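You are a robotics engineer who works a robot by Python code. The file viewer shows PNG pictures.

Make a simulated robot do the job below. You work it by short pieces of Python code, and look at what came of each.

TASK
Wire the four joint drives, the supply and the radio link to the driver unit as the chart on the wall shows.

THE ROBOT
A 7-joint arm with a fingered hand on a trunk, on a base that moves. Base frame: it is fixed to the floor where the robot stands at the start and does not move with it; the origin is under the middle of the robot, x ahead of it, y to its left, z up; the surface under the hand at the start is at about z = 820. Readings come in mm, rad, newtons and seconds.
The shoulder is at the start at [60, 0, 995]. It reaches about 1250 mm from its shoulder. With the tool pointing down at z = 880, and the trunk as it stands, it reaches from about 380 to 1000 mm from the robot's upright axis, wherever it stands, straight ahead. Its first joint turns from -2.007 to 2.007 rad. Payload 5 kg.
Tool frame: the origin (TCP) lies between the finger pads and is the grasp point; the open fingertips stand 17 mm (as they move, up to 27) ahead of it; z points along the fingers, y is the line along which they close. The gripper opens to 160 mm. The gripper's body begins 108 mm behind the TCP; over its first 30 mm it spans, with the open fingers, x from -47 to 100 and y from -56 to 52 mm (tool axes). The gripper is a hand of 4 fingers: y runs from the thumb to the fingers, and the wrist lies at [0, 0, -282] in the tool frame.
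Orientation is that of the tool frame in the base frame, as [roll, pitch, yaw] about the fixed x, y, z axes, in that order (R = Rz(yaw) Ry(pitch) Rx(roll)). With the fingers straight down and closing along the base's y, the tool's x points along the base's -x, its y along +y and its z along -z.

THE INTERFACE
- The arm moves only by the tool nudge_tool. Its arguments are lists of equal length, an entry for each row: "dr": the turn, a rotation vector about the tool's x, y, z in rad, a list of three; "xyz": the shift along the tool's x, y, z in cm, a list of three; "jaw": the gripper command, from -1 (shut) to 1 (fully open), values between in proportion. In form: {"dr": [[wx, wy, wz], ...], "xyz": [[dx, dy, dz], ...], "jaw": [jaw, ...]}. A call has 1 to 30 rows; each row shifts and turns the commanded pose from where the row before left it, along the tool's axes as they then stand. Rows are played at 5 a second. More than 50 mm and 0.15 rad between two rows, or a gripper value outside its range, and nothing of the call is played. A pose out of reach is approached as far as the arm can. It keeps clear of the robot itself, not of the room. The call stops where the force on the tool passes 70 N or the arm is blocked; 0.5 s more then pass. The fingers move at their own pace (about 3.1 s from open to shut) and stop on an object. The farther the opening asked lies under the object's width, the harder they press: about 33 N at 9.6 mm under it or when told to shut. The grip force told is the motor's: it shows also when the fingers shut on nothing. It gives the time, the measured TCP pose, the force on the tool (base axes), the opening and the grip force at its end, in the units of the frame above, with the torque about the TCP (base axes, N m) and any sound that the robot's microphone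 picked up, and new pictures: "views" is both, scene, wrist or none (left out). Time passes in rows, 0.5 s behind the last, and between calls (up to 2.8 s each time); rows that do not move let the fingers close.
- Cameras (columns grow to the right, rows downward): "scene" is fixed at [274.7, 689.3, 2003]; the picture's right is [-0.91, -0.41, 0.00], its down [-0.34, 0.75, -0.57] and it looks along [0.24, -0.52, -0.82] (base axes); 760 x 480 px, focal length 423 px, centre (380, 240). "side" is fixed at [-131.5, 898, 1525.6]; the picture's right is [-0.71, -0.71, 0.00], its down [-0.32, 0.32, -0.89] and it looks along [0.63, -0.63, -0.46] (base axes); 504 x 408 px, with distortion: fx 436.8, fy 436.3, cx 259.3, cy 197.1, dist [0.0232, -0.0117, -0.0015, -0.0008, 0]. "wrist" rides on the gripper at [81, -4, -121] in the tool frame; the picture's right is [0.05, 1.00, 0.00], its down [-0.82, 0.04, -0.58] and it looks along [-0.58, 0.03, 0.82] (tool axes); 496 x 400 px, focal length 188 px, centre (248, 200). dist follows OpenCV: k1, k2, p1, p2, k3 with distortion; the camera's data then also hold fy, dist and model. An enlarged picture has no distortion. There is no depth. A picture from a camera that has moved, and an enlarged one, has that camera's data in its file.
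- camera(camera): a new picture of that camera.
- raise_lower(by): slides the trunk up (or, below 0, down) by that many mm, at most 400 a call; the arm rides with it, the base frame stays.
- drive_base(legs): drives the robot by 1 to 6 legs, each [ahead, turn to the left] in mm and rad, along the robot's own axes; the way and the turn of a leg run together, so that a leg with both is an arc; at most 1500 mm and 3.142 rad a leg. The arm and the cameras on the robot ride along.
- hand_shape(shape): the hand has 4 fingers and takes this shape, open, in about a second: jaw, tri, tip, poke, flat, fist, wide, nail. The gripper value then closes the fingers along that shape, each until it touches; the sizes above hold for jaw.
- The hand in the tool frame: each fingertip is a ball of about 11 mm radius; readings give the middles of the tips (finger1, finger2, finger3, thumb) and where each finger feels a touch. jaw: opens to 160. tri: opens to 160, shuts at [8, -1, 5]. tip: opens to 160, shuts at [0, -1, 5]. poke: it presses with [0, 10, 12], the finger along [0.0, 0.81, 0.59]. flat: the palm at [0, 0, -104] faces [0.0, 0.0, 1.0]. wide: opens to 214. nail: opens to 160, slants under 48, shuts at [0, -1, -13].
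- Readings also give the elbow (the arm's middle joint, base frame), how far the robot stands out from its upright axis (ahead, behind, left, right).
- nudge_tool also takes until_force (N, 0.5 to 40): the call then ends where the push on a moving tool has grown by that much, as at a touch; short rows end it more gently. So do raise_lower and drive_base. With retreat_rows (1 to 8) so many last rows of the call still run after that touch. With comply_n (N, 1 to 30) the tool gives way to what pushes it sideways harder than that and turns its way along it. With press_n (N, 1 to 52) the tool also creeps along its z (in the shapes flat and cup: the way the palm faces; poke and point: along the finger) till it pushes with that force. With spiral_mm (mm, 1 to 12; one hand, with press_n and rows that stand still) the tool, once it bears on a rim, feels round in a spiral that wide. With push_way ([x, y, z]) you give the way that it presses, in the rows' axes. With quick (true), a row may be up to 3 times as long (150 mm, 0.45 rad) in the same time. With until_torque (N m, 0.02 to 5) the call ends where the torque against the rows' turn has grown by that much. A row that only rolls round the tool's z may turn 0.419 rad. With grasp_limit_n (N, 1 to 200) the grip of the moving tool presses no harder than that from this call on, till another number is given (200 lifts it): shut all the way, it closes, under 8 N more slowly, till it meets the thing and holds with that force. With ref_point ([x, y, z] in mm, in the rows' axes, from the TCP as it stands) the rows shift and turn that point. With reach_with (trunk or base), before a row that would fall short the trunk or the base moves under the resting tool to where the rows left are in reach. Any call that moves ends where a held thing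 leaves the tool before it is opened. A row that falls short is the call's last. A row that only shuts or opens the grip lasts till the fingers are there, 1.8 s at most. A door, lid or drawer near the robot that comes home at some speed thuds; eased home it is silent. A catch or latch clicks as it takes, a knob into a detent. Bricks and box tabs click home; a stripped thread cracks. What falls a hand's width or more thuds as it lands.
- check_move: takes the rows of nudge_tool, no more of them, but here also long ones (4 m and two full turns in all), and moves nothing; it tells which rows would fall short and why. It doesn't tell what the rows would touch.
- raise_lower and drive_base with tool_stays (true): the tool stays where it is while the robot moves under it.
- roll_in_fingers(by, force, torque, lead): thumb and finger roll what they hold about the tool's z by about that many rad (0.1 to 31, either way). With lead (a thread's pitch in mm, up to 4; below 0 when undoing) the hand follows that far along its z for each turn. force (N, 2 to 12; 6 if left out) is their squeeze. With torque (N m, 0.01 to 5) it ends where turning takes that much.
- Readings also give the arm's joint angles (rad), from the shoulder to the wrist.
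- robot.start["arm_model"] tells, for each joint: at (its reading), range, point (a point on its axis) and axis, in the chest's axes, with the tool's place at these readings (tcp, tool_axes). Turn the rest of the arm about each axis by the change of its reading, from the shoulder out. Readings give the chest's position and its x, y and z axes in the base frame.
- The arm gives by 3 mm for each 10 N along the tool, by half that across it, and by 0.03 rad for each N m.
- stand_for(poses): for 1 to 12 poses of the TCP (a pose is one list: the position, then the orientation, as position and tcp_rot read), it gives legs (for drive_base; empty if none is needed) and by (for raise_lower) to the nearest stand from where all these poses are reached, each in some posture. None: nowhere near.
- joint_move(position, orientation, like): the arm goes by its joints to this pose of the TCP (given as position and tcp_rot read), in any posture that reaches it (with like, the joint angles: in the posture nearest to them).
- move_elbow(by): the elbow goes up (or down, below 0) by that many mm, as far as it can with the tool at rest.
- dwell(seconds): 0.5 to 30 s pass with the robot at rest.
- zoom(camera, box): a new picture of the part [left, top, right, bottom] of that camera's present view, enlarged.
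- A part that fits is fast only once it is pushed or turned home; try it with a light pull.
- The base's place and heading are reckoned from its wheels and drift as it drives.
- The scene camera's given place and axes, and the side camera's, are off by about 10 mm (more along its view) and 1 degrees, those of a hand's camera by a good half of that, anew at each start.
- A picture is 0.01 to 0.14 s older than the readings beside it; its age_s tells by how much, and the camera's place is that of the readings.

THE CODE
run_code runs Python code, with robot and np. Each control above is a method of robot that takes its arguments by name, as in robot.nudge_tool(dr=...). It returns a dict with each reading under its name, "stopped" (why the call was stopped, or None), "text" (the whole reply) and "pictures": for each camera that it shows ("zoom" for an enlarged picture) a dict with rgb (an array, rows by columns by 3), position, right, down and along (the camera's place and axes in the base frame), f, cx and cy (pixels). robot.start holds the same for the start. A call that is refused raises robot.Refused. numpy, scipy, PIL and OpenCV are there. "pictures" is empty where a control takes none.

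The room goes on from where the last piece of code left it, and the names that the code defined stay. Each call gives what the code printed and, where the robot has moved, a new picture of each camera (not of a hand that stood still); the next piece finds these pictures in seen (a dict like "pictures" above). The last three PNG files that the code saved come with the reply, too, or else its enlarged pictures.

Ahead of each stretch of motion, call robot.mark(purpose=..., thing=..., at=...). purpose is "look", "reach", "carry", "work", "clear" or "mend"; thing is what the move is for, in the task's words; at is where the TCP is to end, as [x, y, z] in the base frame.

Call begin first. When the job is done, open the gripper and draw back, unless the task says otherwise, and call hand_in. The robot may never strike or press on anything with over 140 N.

Request:
begin()

```text
The code runs in /workdir/runs/start0.
t: 0.0
position: [368.2, -520.5, 1115.4]
tcp_rot: [3.14, -0.002, -3.141]
force: [0.2, -0.2, 0.2]
ft_torque: [0.0, -0.02, -0.01]
finger_gap: 160.1
finger_force: 0.1
shape: jaw
fingertips: [[30.0, 89.6, 6.9], [0.3, 90.8, 7.8], [-30.0, 91.0, 7.1], [0.3, -92.3, 3.9]]
joint angles: [1.367, 0.23, 0.4, 1.614, -0.093, 1.314, -2.524]
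elbow: [107.4, -143.3, 1473.3]
trunk travel left (down, up): [-350.0, 640.0]
robot x, y, heading: [1.0, 0.1, -0.001]
stands out: [429.0, 310.0, 350.0, 629.0]
chest position: [0.1, -1.4, 994.5]
chest axes: [[1.0, 0.0, 0.0], [0.0, 1.0, 0.0001], [0.0, -0.0001, 1.0]]
at 0 s; pictures: scene, wrist, side
```

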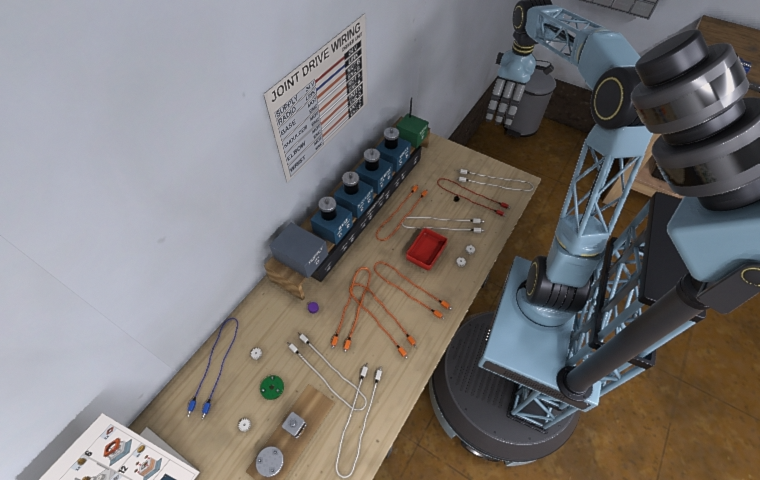

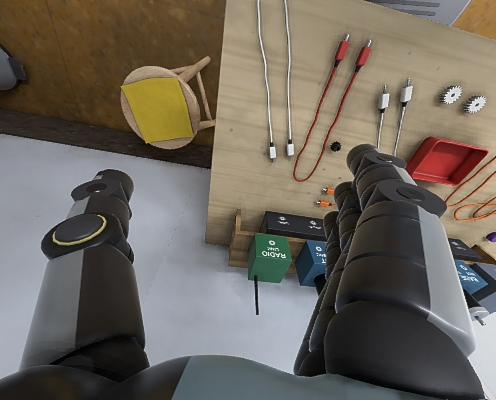

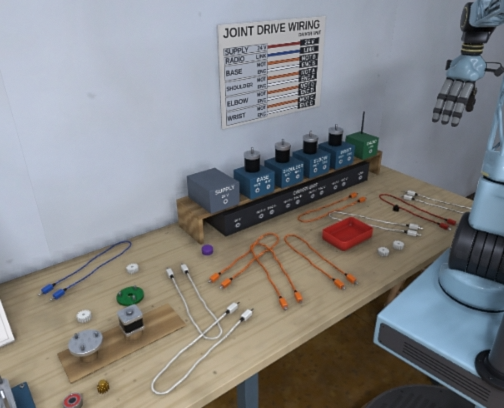

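```python
from PIL import Image
import cv2
print(robot.start.keys())
print(robot.start['arm_model'])
for k,v in robot.start['pictures'].items():
    print(k,{a:b for a,b in v.items() if a!='rgb'})
def Z(cam,box,name=None):
    r=robot.zoom(camera=cam,box=box)
    p=r['pictures']['zoom']
    if name: Image.fromarray(p['rgb']).save(name)
    return p
z1=Z('side',[210,10,335,135],'a.png')
z2=Z('side',[180,140,300,240],'b.png')
z3=Z('side',[280,110,400,210],'c.png')
print({a:b for a,b in z1.items() if a!='rgb'}, z1['rgb'].shape)
```

```text
dict_keys(['stopped', 'text', 't', 'position', 'tcp_rot', 'force', 'ft_torque', 'finger_gap', 'finger_force', 'shape', 'fingertips', 'joint angles', 'elbow', 'trunk travel left (down, up)', 'robot x, y, heading', 'stands out', 'chest position', 'chest axes', 'pictures', 'arm_model'])
{'at': [1.36589, 0.23091, 0.39985, 1.6153, -0.09303, 1.31406, -2.5234], 'range': [[-1.95477, 1.95477], [-0.31416, 2.70526], [-2.56563, 2.56563], [0.03491, 2.56563], [-2.86234, 2.86234], [-2.00713, 2.00713], [-3.00197, 3.00197]], 'point': [[60.0, 0.1, -99.9], [60.0, 0.1, 0.1], [66.9, -33.4, 145.9], [107.5, -146.2, 476.9], [193.3, -273.6, 481.1], [369.1, -520.5, 401.6], [369.1, -520.6, 331.6]], 'axis': [[0.0, -0.0001, -1.0], [0.9791, 0.2034, 0.0], [0.0465, -0.224, 0.9735], [0.8248, 0.5584, 0.0891], [0.5609, -0.788, -0.2538], [0.8146, 0.5801, -0.0008], [-0.0005, -0.0006, -1.0]], 'slides': [False, False, False, False, False, False, False], 'tcp': [369.0, -520.7, 119.9], 'tool_axes': [[-1.0, -0.0006, 0.0005], [-0.0006, 1.0, -0.0006], [-0.0005, -0.0006, -1.0]]}
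scene {'position': array([ 274.7,  689.3, 2003. ]), 'right': array([-0.91  , -0.4147,  0.    ]), 'down': array([-0.3415,  0.7493, -0.5674]), 'along': array([ 0.2353, -0.5163, -0.8234]), 'f': 422.8, 'cx': 380.0, 'cy': 240.0, 'age_s': 0.11}
wrist {'position': array([ 288.9, -525. , 1235.4]), 'right': array([-5.130e-02,  9.987e-01, -2.000e-04]), 'down': array([0.8161, 0.042 , 0.5764]), 'along': array([ 0.5756,  0.0293, -0.8172]), 'f': 188.1, 'cx': 248.0, 'cy': 200.0, 'age_s': 0.051}
side {'position': array([-131.5,  898. , 1525.6]), 'right': array([-0.7056, -0.7086,  0.    ]), 'down': array([-0.3237,  0.3224, -0.8895]), 'along': array([ 0.6303, -0.6277, -0.4568]), 'f': 436.8, 'cx': 259.3, 'cy': 197.1, 'fy': 436.3, 'dist': array([ 0.0232, -0.0117, -0.0015, -0.0008,  0.    ]), 'model': 'radial', 'age_s': 0.077}
{'position': array([-131.5,  898. , 1525.6]), 'right': array([-0.7056, -0.7086,  0.    ]), 'down': array([-0.3237,  0.3224, -0.8895]), 'along': array([ 0.6303, -0.6277, -0.4568]), 'f': 1436.5, 'cx': 208.4, 'cy': 612.4, 'age_s': 0.077} (408, 504, 3)
at 0 s; pictures: a.png, b.png, c.png
```

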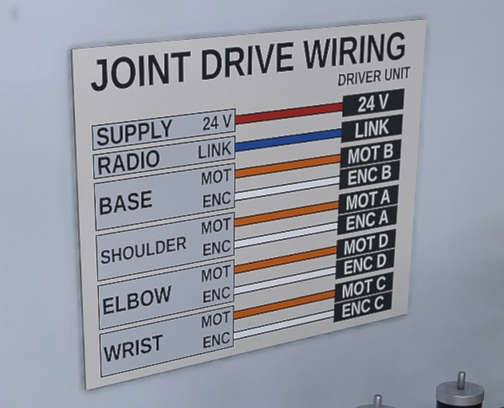

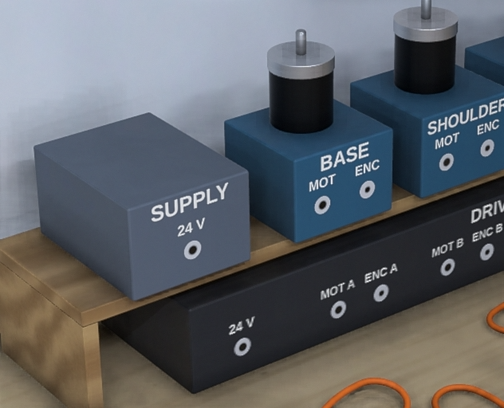

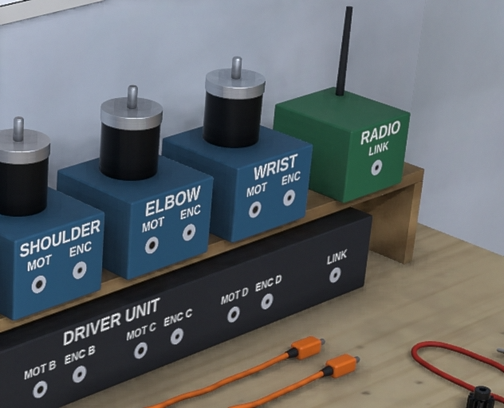

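```python
z1=Z('scene',[390,150,550,270],'a.png')
z2=Z('scene',[300,240,470,380],'b.png')
z3=Z('scene',[170,300,400,480],'c.png')
print(z1['rgb'].shape)
```

```text
(480, 760, 3)
at 0 s; pictures: a.png, b.png, c.png
```

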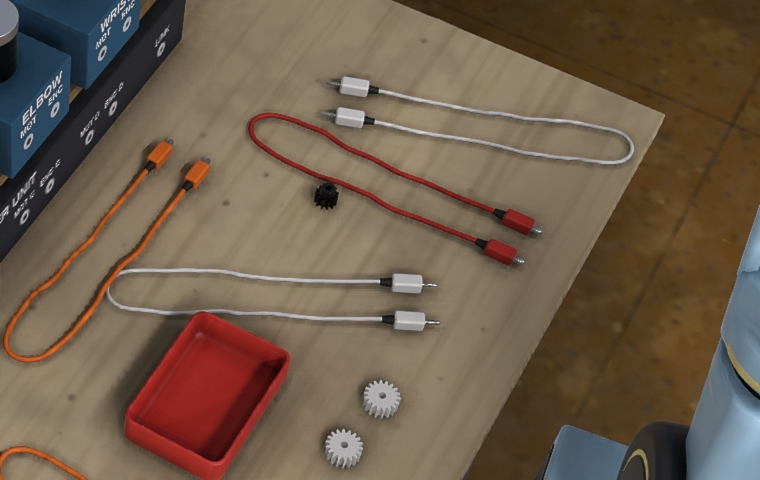

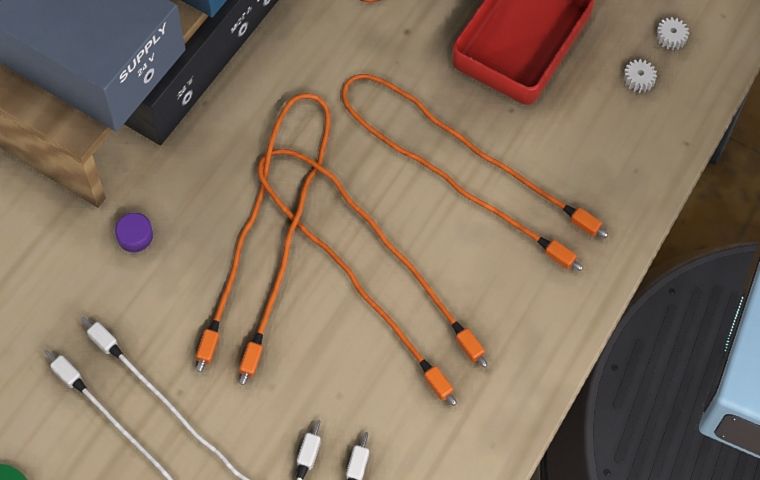

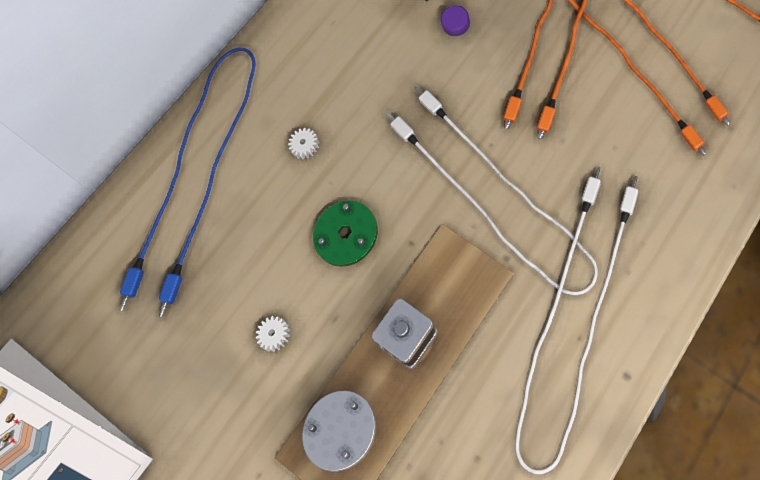

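```python
z1=Z('wrist',[320,20,420,120],'a.png')
z2=Z('wrist',[230,120,350,300],'b.png')
z3=Z('side',[330,170,480,270],'c.png')
```

```text
at 0 s; pictures: a.png, b.png, c.png
```

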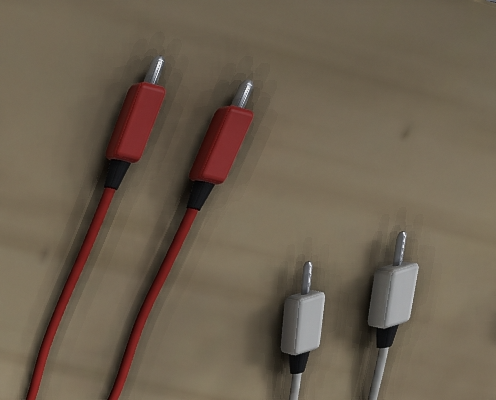

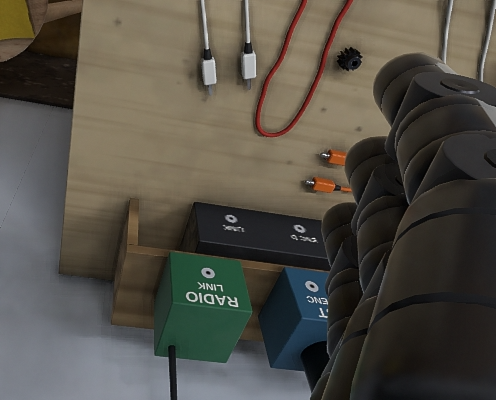

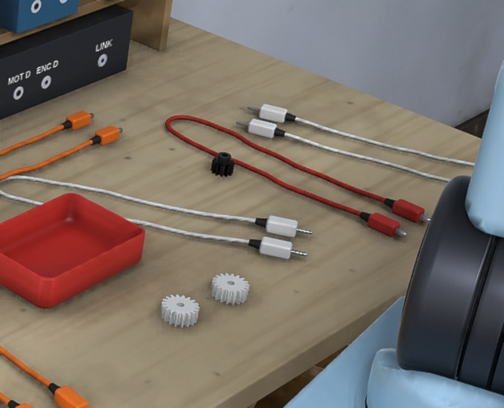

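```python
import pickle
from scipy.spatial.transform import Rotation as Rot
from scipy.optimize import least_squares
def ray(p,u,v):
    d=p['along']+p['right']*(u-p['cx'])/p['f']+p['down']*(v-p['cy'])/p['f']
    return d/np.linalg.norm(d)
def proj(p,X):
    X=np.asarray(X,float)-p['position']
    z=X@p['along']
    return np.stack([p['cx']+p['f']*(X@p['right'])/z,p['cy']+p['f']*(X@p['down'])/z],-1)
def onz(p,u,v,z):
    d=ray(p,u,v); return p['position']+d*(z-p['position'][2])/d[2]
def tri(obs):
    A=np.zeros((3,3));b=np.zeros(3)
    for p,u,v in obs:
        d=ray(p,u,v);M=np.eye(3)-np.outer(d,d);A+=M;b+=M@p['position']
    X=np.linalg.solve(A,b)
    return X,[np.linalg.norm(np.cross(X-p['position'],ray(p,u,v))) for p,u,v in obs]
def up(p,name,s=2):
    im=Image.fromarray(p['rgb']); im.resize((im.width*s,im.height*s),Image.BICUBIC).save(name)
sA=Z('side',[205,165,289,233]); up(sA,'a.png')
sB=Z('side',[270,145,354,213]); up(sB,'b.png')
sC=Z('side',[310,130,394,198]); up(sC,'c.png')
print([{a:b for a,b in z.items() if a in('f','cx','cy')} for z in (sA,sB,sC)])
```

```text
[{'f': 2620.4, 'cx': 325.7, 'cy': 192.3}, {'f': 2620.4, 'cx': -64.1, 'cy': 312.5}, {'f': 2620.4, 'cx': -303.7, 'cy': 402.2}]
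at 0 s; pictures: a.png, b.png, c.png
```

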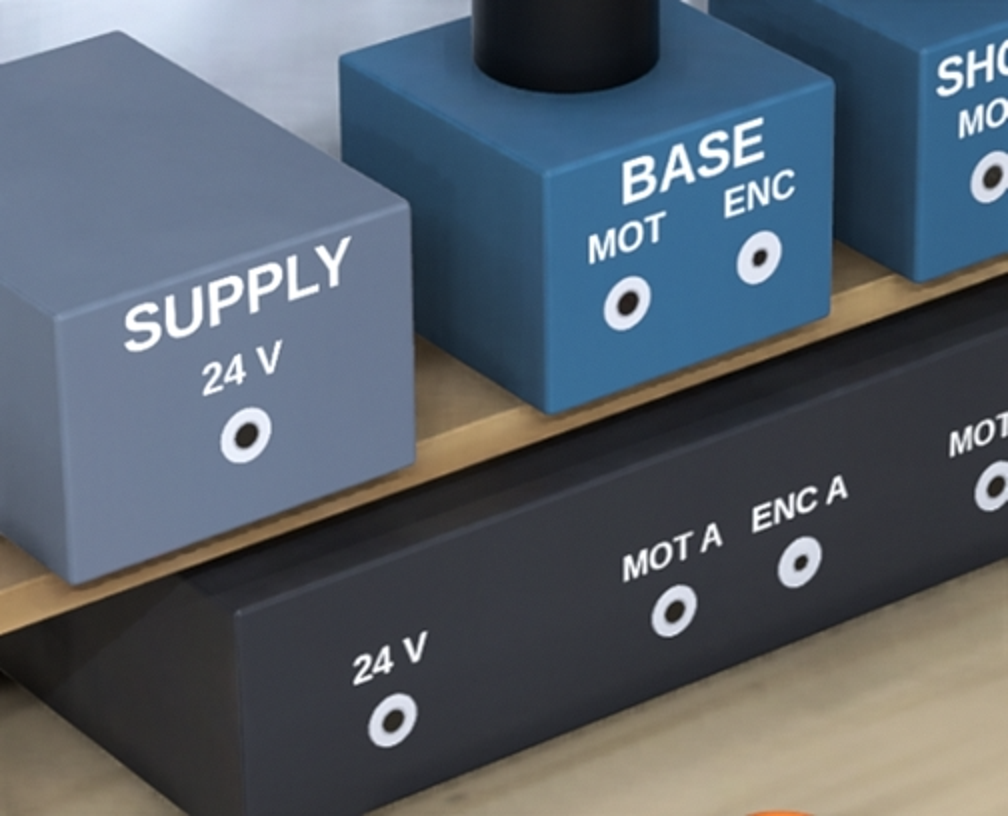

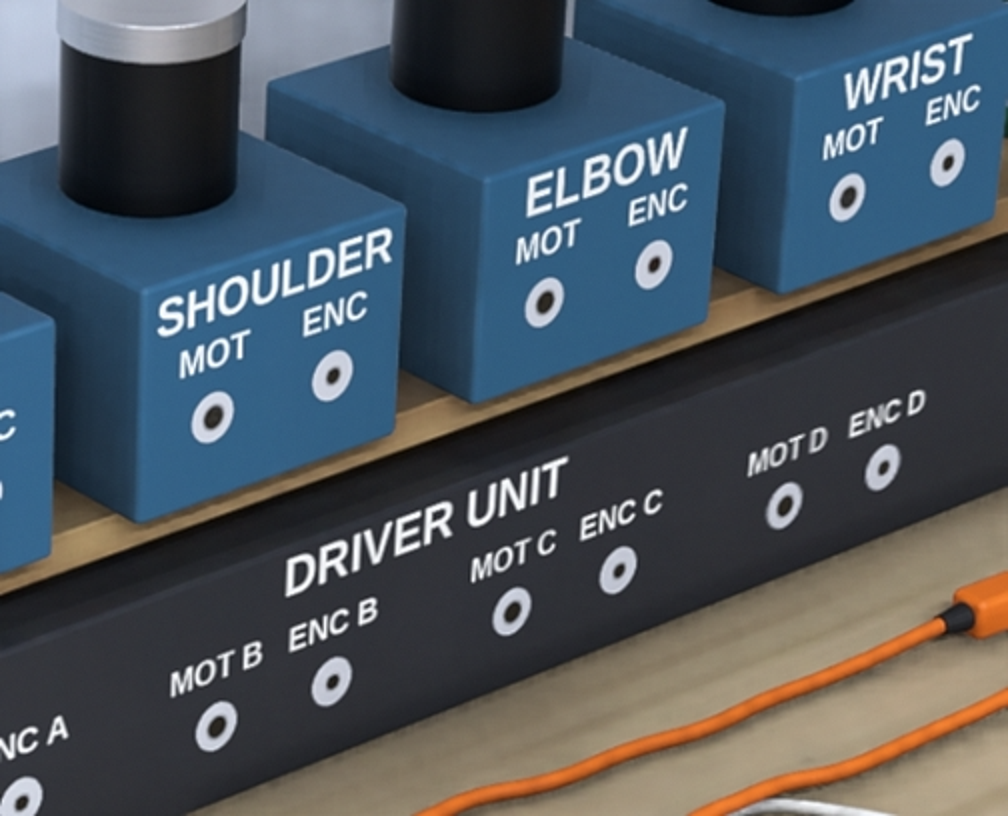

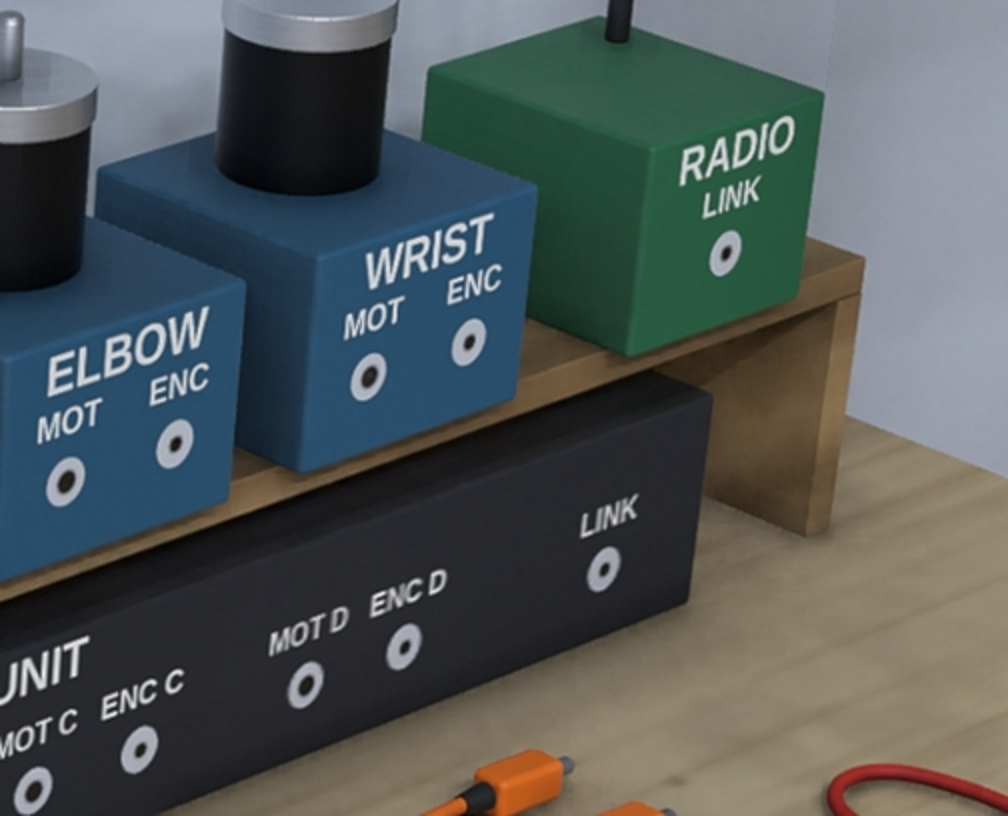

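```python
cA=Z('scene',[270,205,397,285]); up(cA,'a.png')
cB=Z('scene',[320,160,447,240]); up(cB,'b.png')
cC=Z('scene',[350,110,477,190]); up(cC,'c.png')
```

```text
at 0 s; pictures: a.png, b.png, c.png
```

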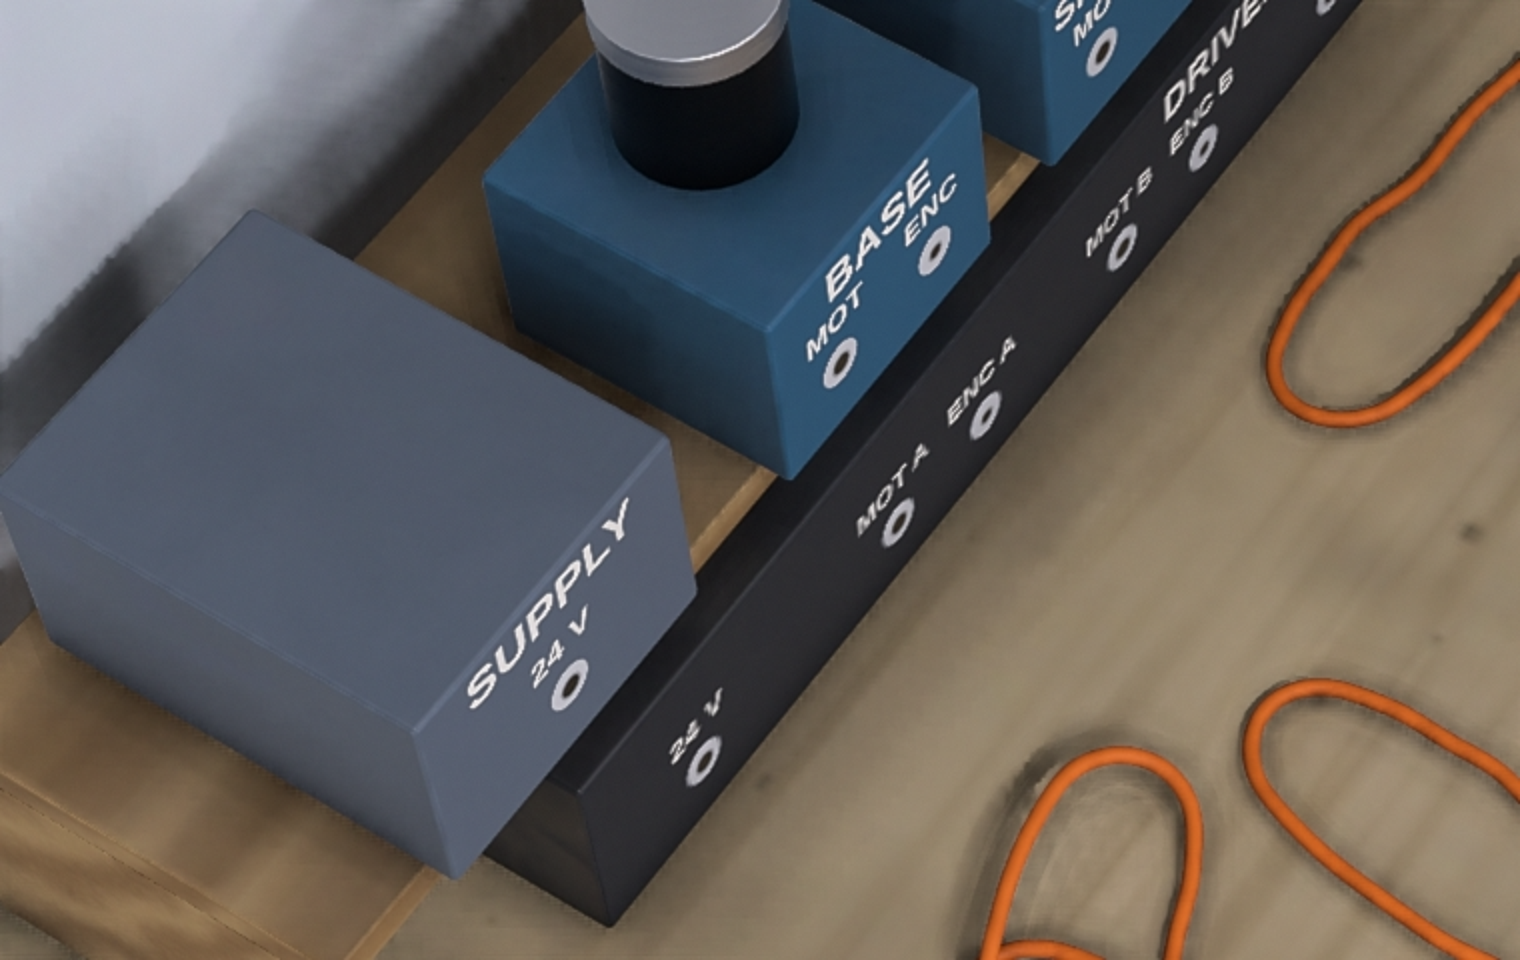

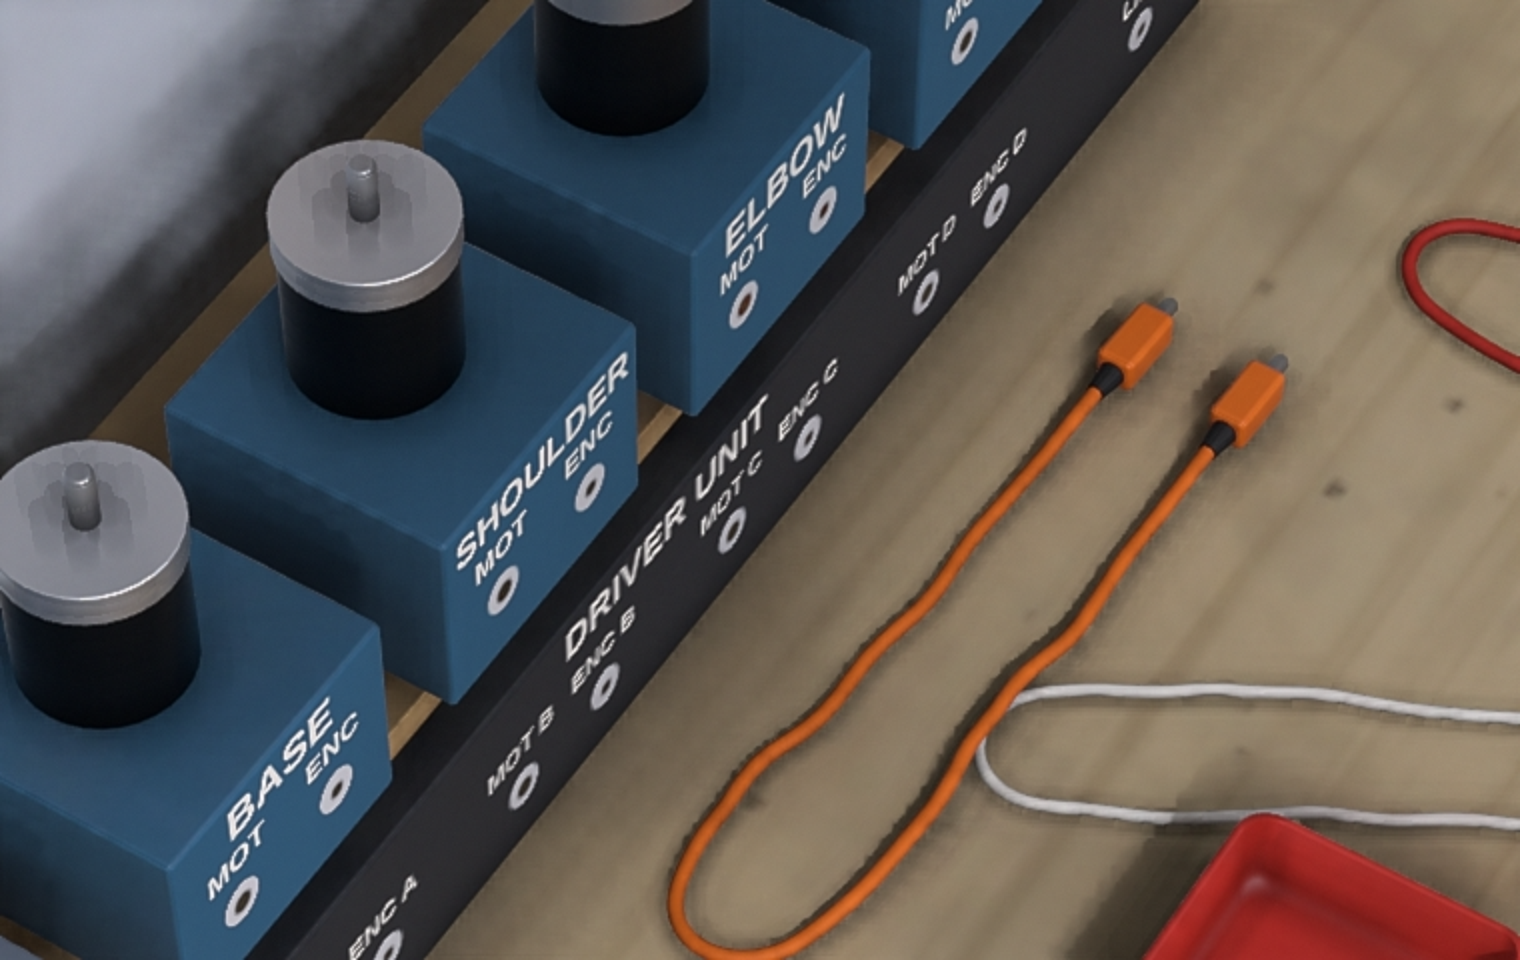

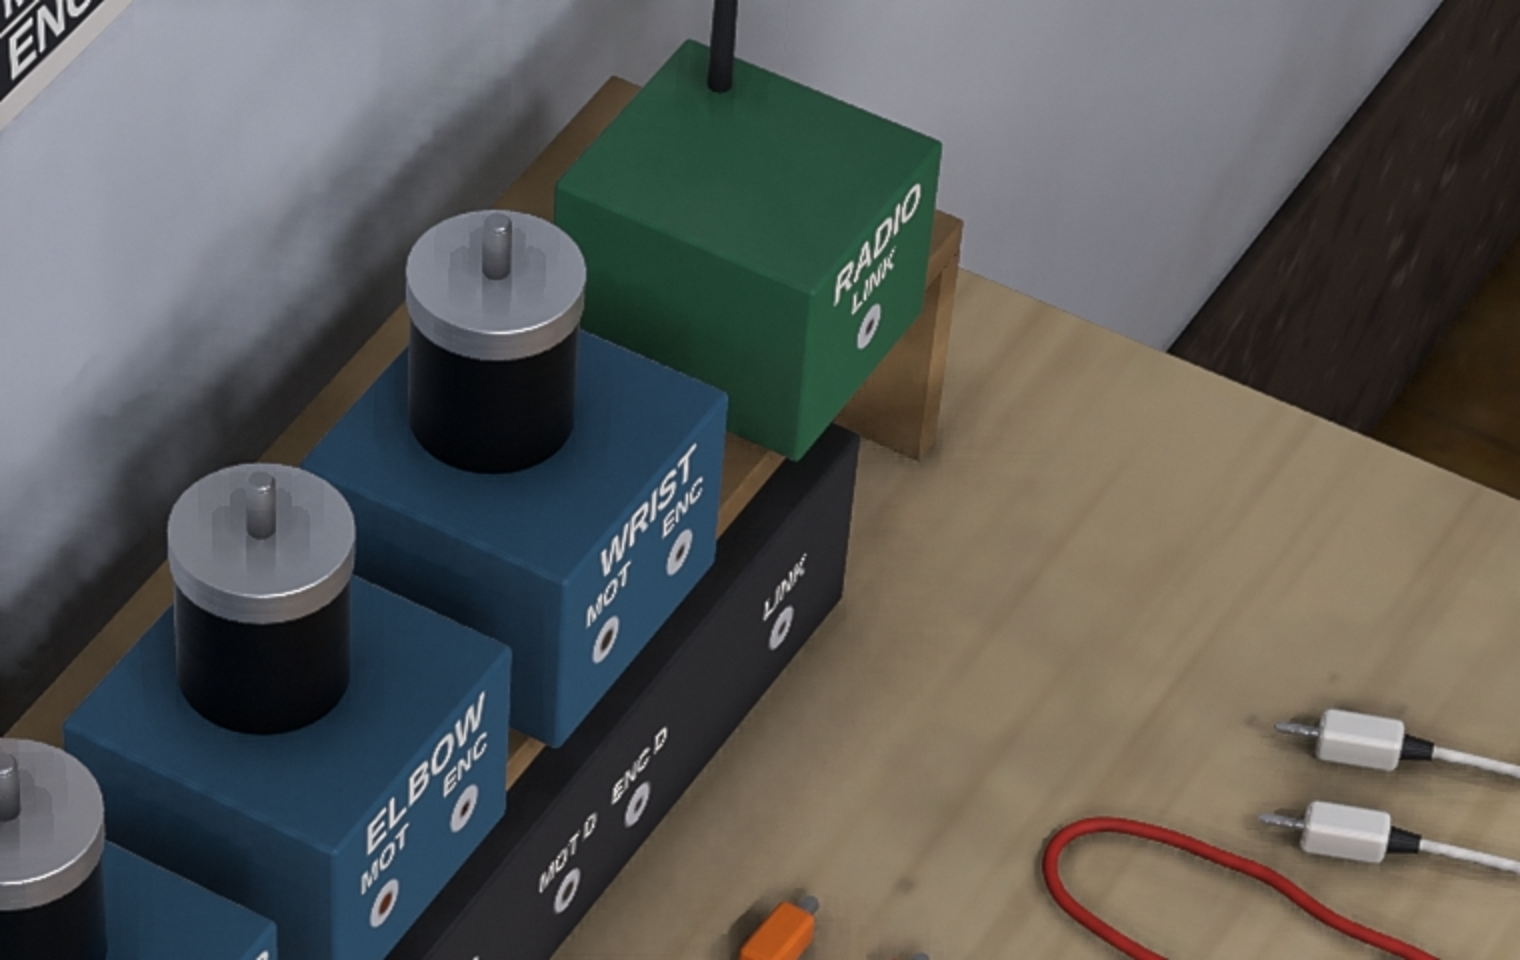

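```python
from scipy import ndimage as ndi
def ring(p,u,v,R=20,ret=False):
    g=p['rgb'].astype(float).min(2)
    u0,v0=int(round(u)),int(round(v))
    a,b=max(v0-R,0),max(u0-R,0)
    s=g[a:v0+R+1,b:u0+R+1]
    S=cv2.resize(s,None,fx=4,fy=4,interpolation=cv2.INTER_CUBIC)
    thr=(np.percentile(S,20)+np.percentile(S,97))/2
    m=ndi.binary_fill_holes(S>thr)
    l,n=ndi.label(m)
    k=l[int((v-a+.5)*4),int((u-b+.5)*4)]
    if k==0: return None
    yy,xx=np.nonzero(l==k)
    out=(b+(xx.mean()+.5)/4-.5+.5,a+(yy.mean()+.5)/4-.5+.5)  # pixel centres at +0.5
    if ret: return out,np.cov(xx/4,yy/4)
    return out
side_s={'SUP':(sA,245,434),'BM':(sA,627,302),'BE':(sA,759,257),'d24':(sA,392,720),'dMA':(sA,674,610),'dEA':(sA,799,562),
'SM':(sB,212,416),'SE':(sB,332,375),'EM':(sB,544,301),'EE':(sB,653,264),'WM':(sB,846,197),'WE':(sB,947,162),'dMB':(sB,216,726),'dEB':(sB,331,681),'dMC':(sB,511,611),'dEC':(sB,617,570),'dMD':(sB,783,505),'dED':(sB,882,467),'RAD':(sC,725,253),'dLK':(sC,603,569)}
scene_s={'SUP':(cA,569,685),'BM':(cA,839,362),'BE':(cA,933,250),'d24':(cA,703,761),'dMA':(cA,897,522),'dEA':(cA,985,415),
'SM':(cB,503,590),'SE':(cB,589,487),'EM':(cB,742,304),'EE':(cB,822,209),'WM':(cC,605,640),'WE':(cC,679,552),'dMB':(cB,523,785),'dEB':(cB,604,686),'dMC':(cB,731,530),'dEC':(cB,807,437),'dMD':(cB,925,292),'dED':(cB,995,205),'RAD':(cC,868,327),'dLK':(cC,780,627)}
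OBS={}
for k in side_s:
    o=[]
    for cam,(p,u,v) in (('side',side_s[k]),('scene',scene_s[k])):
        c=ring(p,u/2,v/2,R=17)
        if c is None or np.hypot(c[0]-u/2,c[1]-v/2)>2: print('bad',k,cam,c); c=(u/2,v/2)
        o.append((cam,p,c[0],c[1]))
    OBS[k]=o
    X,e=tri([x[1:] for x in o]); print(k,X.round(1),np.round(e,1))
wA=Z('wrist',[250,200,333,267]); up(wA,'a.png')
wB=Z('wrist',[255,130,338,197]); up(wB,'b.png')
wC=Z('wrist',[330,25,423,100]); up(wC,'c.png')
```

```text
SUP [714.2 181.2 946.5] [7.8 7.8]
BM [698.1  69.4 948.4] [7.9 7.9]
BE [692.2  28.2 949.2] [8. 8.]
d24 [709.  141.6 853.2] [7.8 7.8]
dMA [696.4  54.2 854.8] [7.9 7.9]
dEA [690.5  13.3 855.6] [8. 8.]
SM [681.1 -47.9 950.5] [8. 8.]
SE [675.2 -88.9 951.2] [8.1 8.1]
EM [ 664.2 -164.7  952.5] [8.2 8.2]
EE [ 658.3 -205.6  953.3] [8.2 8.2]
WM [ 647.3 -281.   954.7] [8.3 8.3]
WE [ 641.4 -321.7  955.4] [8.4 8.4]
dMB [681.  -53.4 856.8] [8. 8.]
dEB [675.1 -94.2 857.5] [8.1 8.1]
dMC [ 665.5 -160.5  858.8] [8.2 8.2]
dEC [ 659.6 -201.1  859.6] [8.2 8.2]
dMD [ 650.1 -267.2  860.8] [8.3 8.3]
dED [ 644.2 -307.7  861.6] [8.4 8.4]
RAD [ 625.5 -431.7  957.2] [8.5 8.5]
dLK [ 631.7 -393.8  863.1] [8.5 8.5]
at 0 s; pictures: a.png, b.png, c.png
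```

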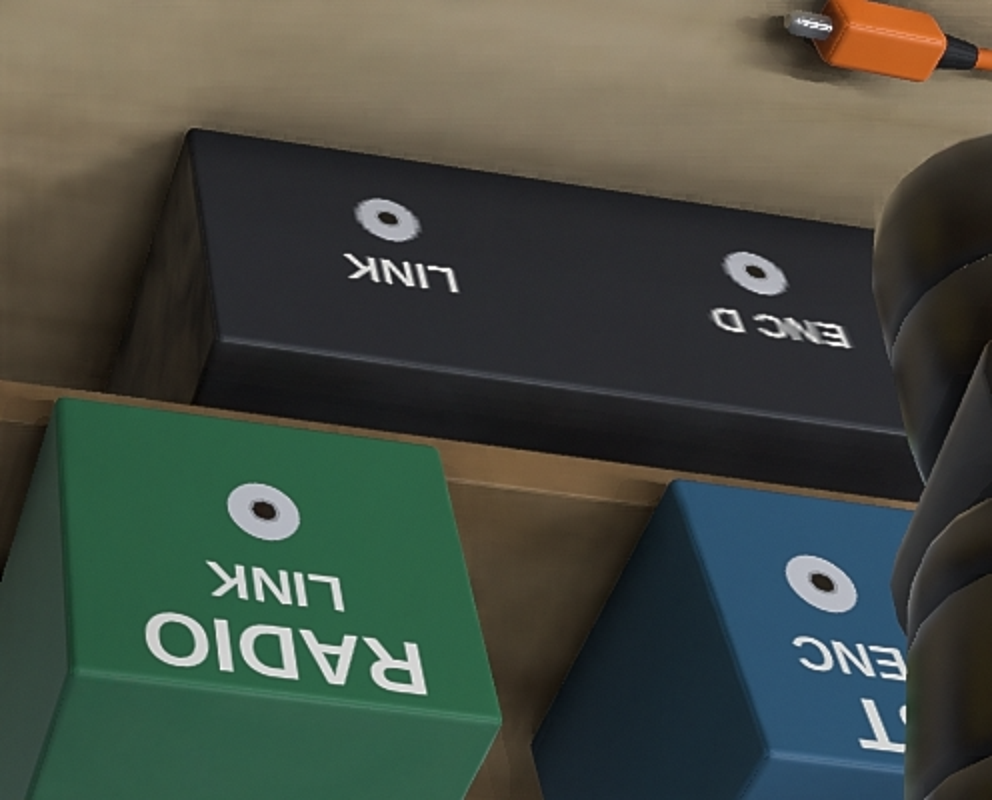

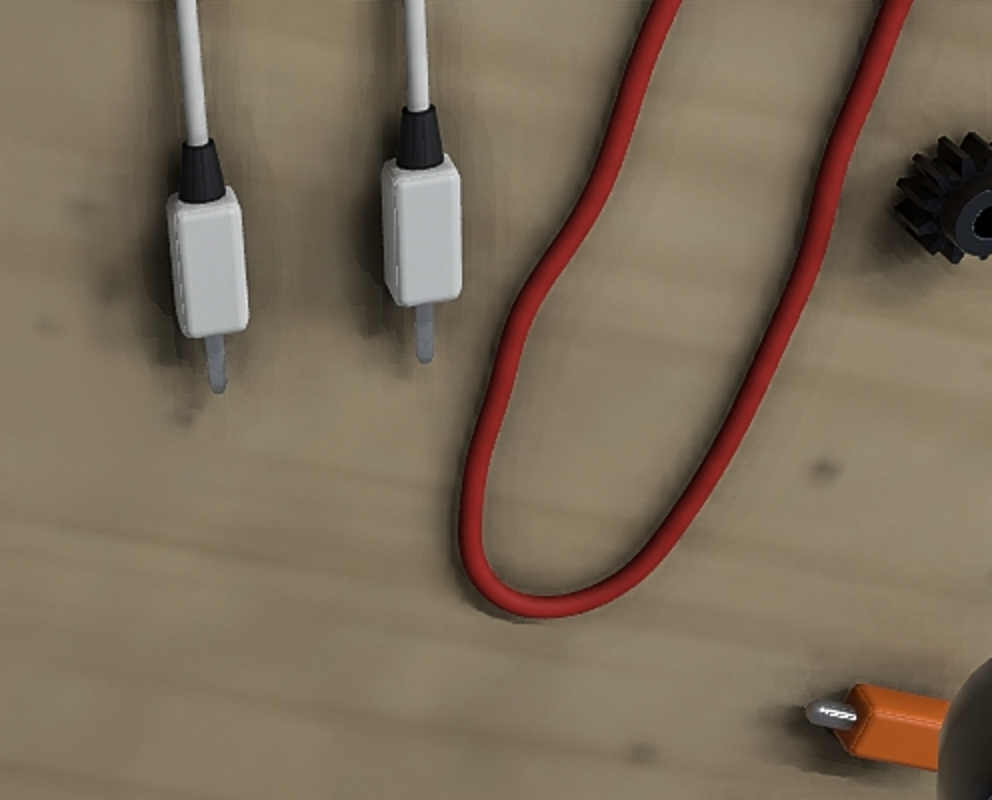

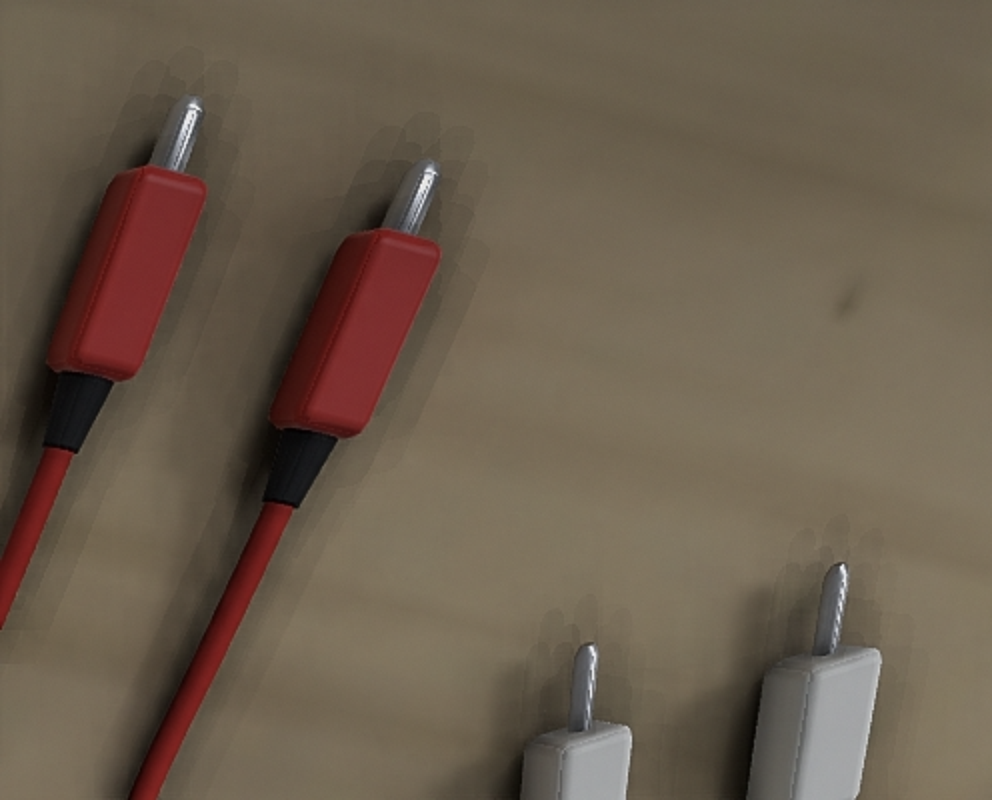

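```python
cD=Z('scene',[405,160,532,240]); up(cD,'a.png')
sD=Z('side',[385,175,469,243]); up(sD,'b.png')
cH=Z('scene',[450,60,577,140]); sH=Z('side',[415,65,499,133])
def tool_R(rot): return Rot.from_euler('xyz',rot).as_matrix()
R0=tool_R(robot.start['tcp_rot']); P0=np.array(robot.start['position'])
tips=P0+np.array(robot.start['fingertips'])@R0.T
def draw(p,pts,rad=None,s=2,col=(255,0,0)):
    im=cv2.resize(p['rgb'],None,fx=s,fy=s,interpolation=cv2.INTER_CUBIC)
    for X in pts:
        u,v=proj(p,X)*s
        r=3 if rad is None else rad*p['f']*s/((X-p['position'])@p['along'])
        cv2.circle(im,(int(u*16),int(v*16)),int(r*16),col,1,cv2.LINE_AA,4)
    return im
a=draw(cH,tips,11); b=draw(sH,tips,11)
Image.fromarray(np.hstack([a[:816,200:1100],b])).save('c.png')
```

```text
at 0 s; pictures: a.png, b.png, c.png
```

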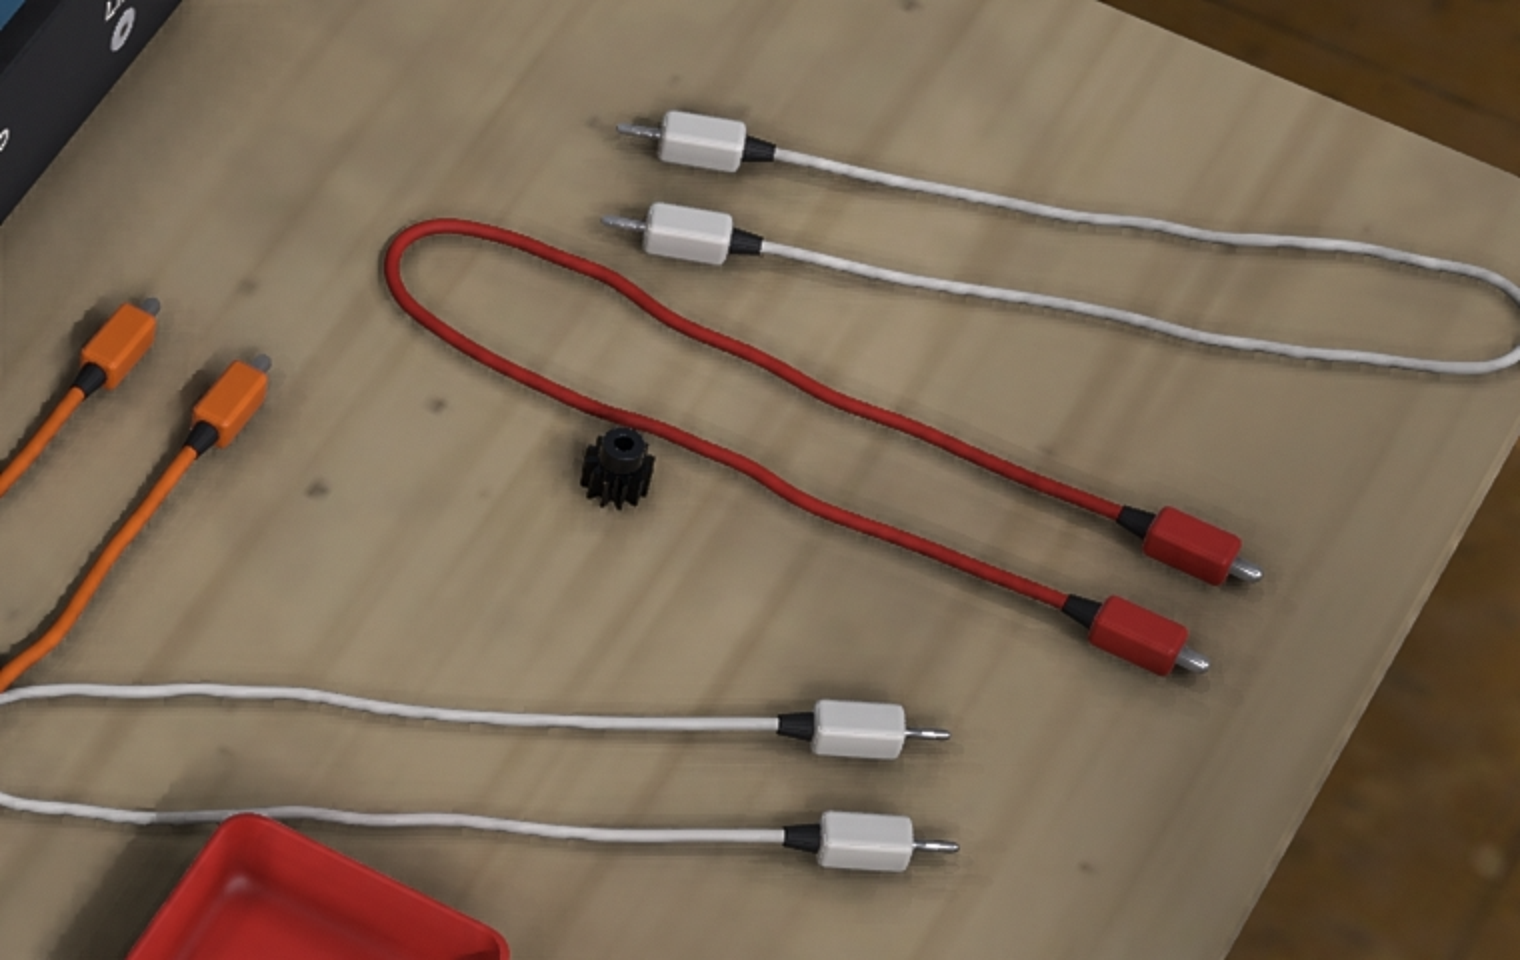

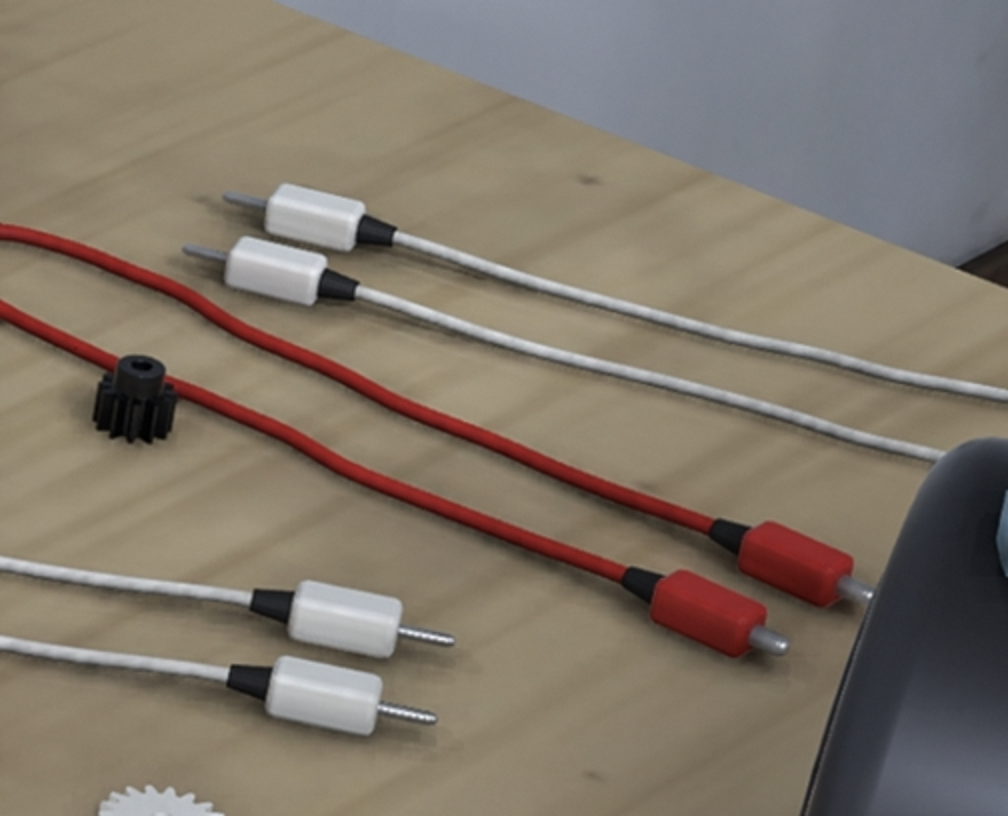

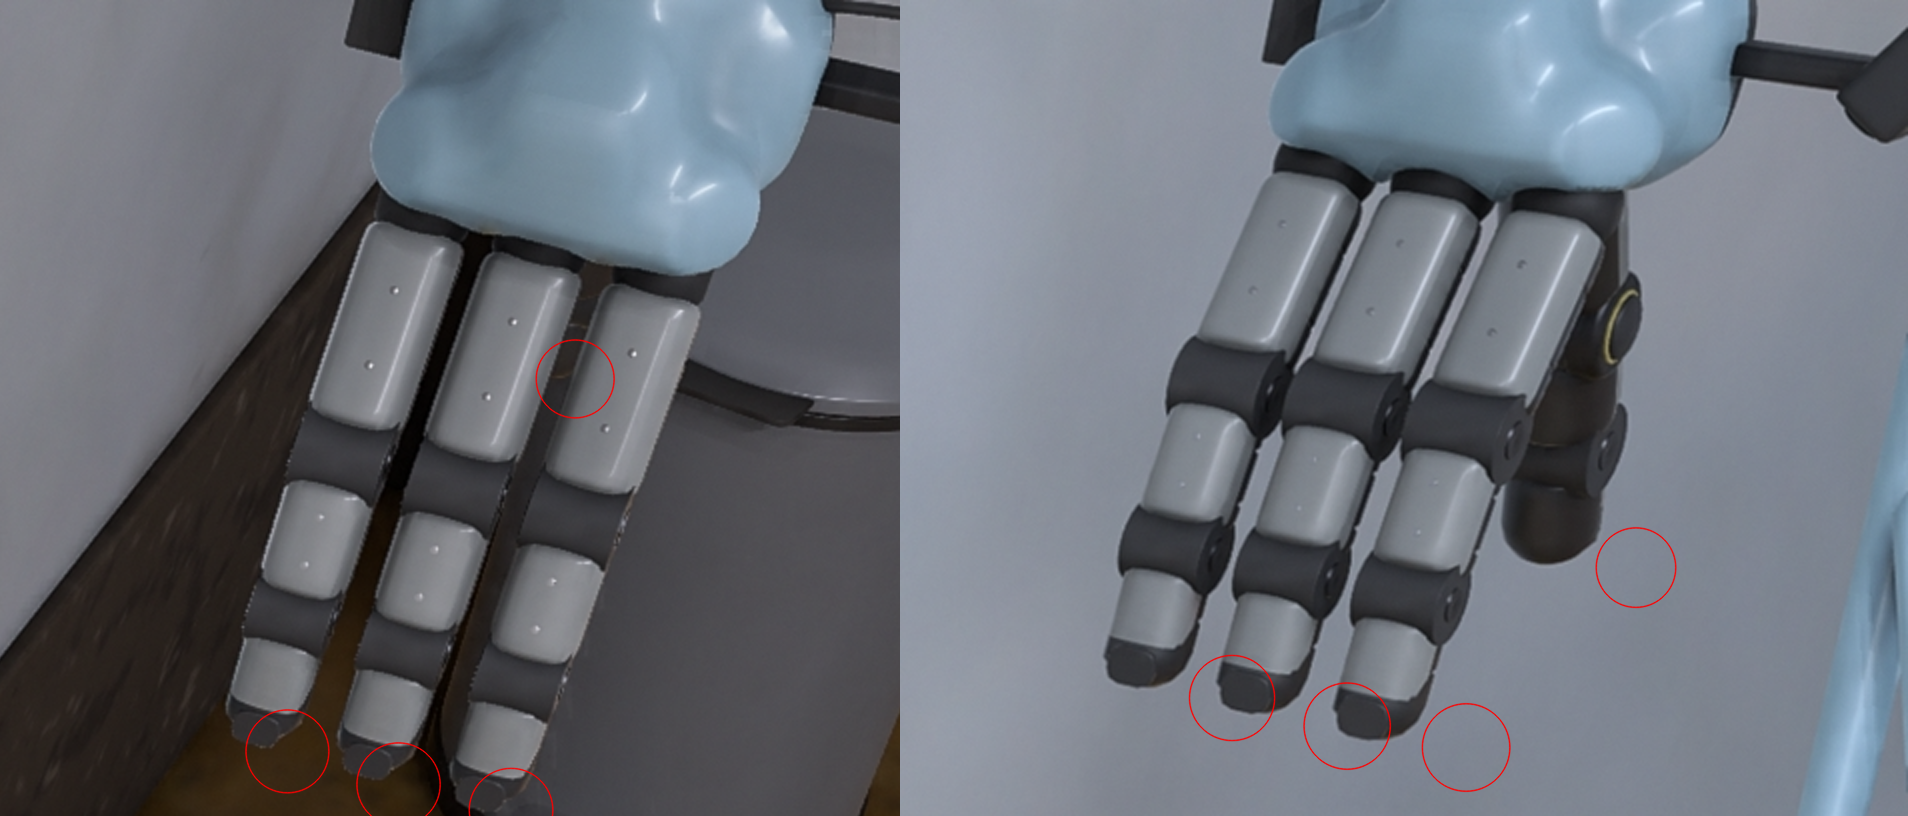

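```python
cE=Z('scene',[325,290,452,370]); up(cE,'a.png')
sE=Z('side',[270,255,366,333]); up(sE,'b.png')
sF=Z('side',[160,255,260,336]); up(sF,'c.png')
```

```text
at 0 s; pictures: a.png, b.png, c.png
```

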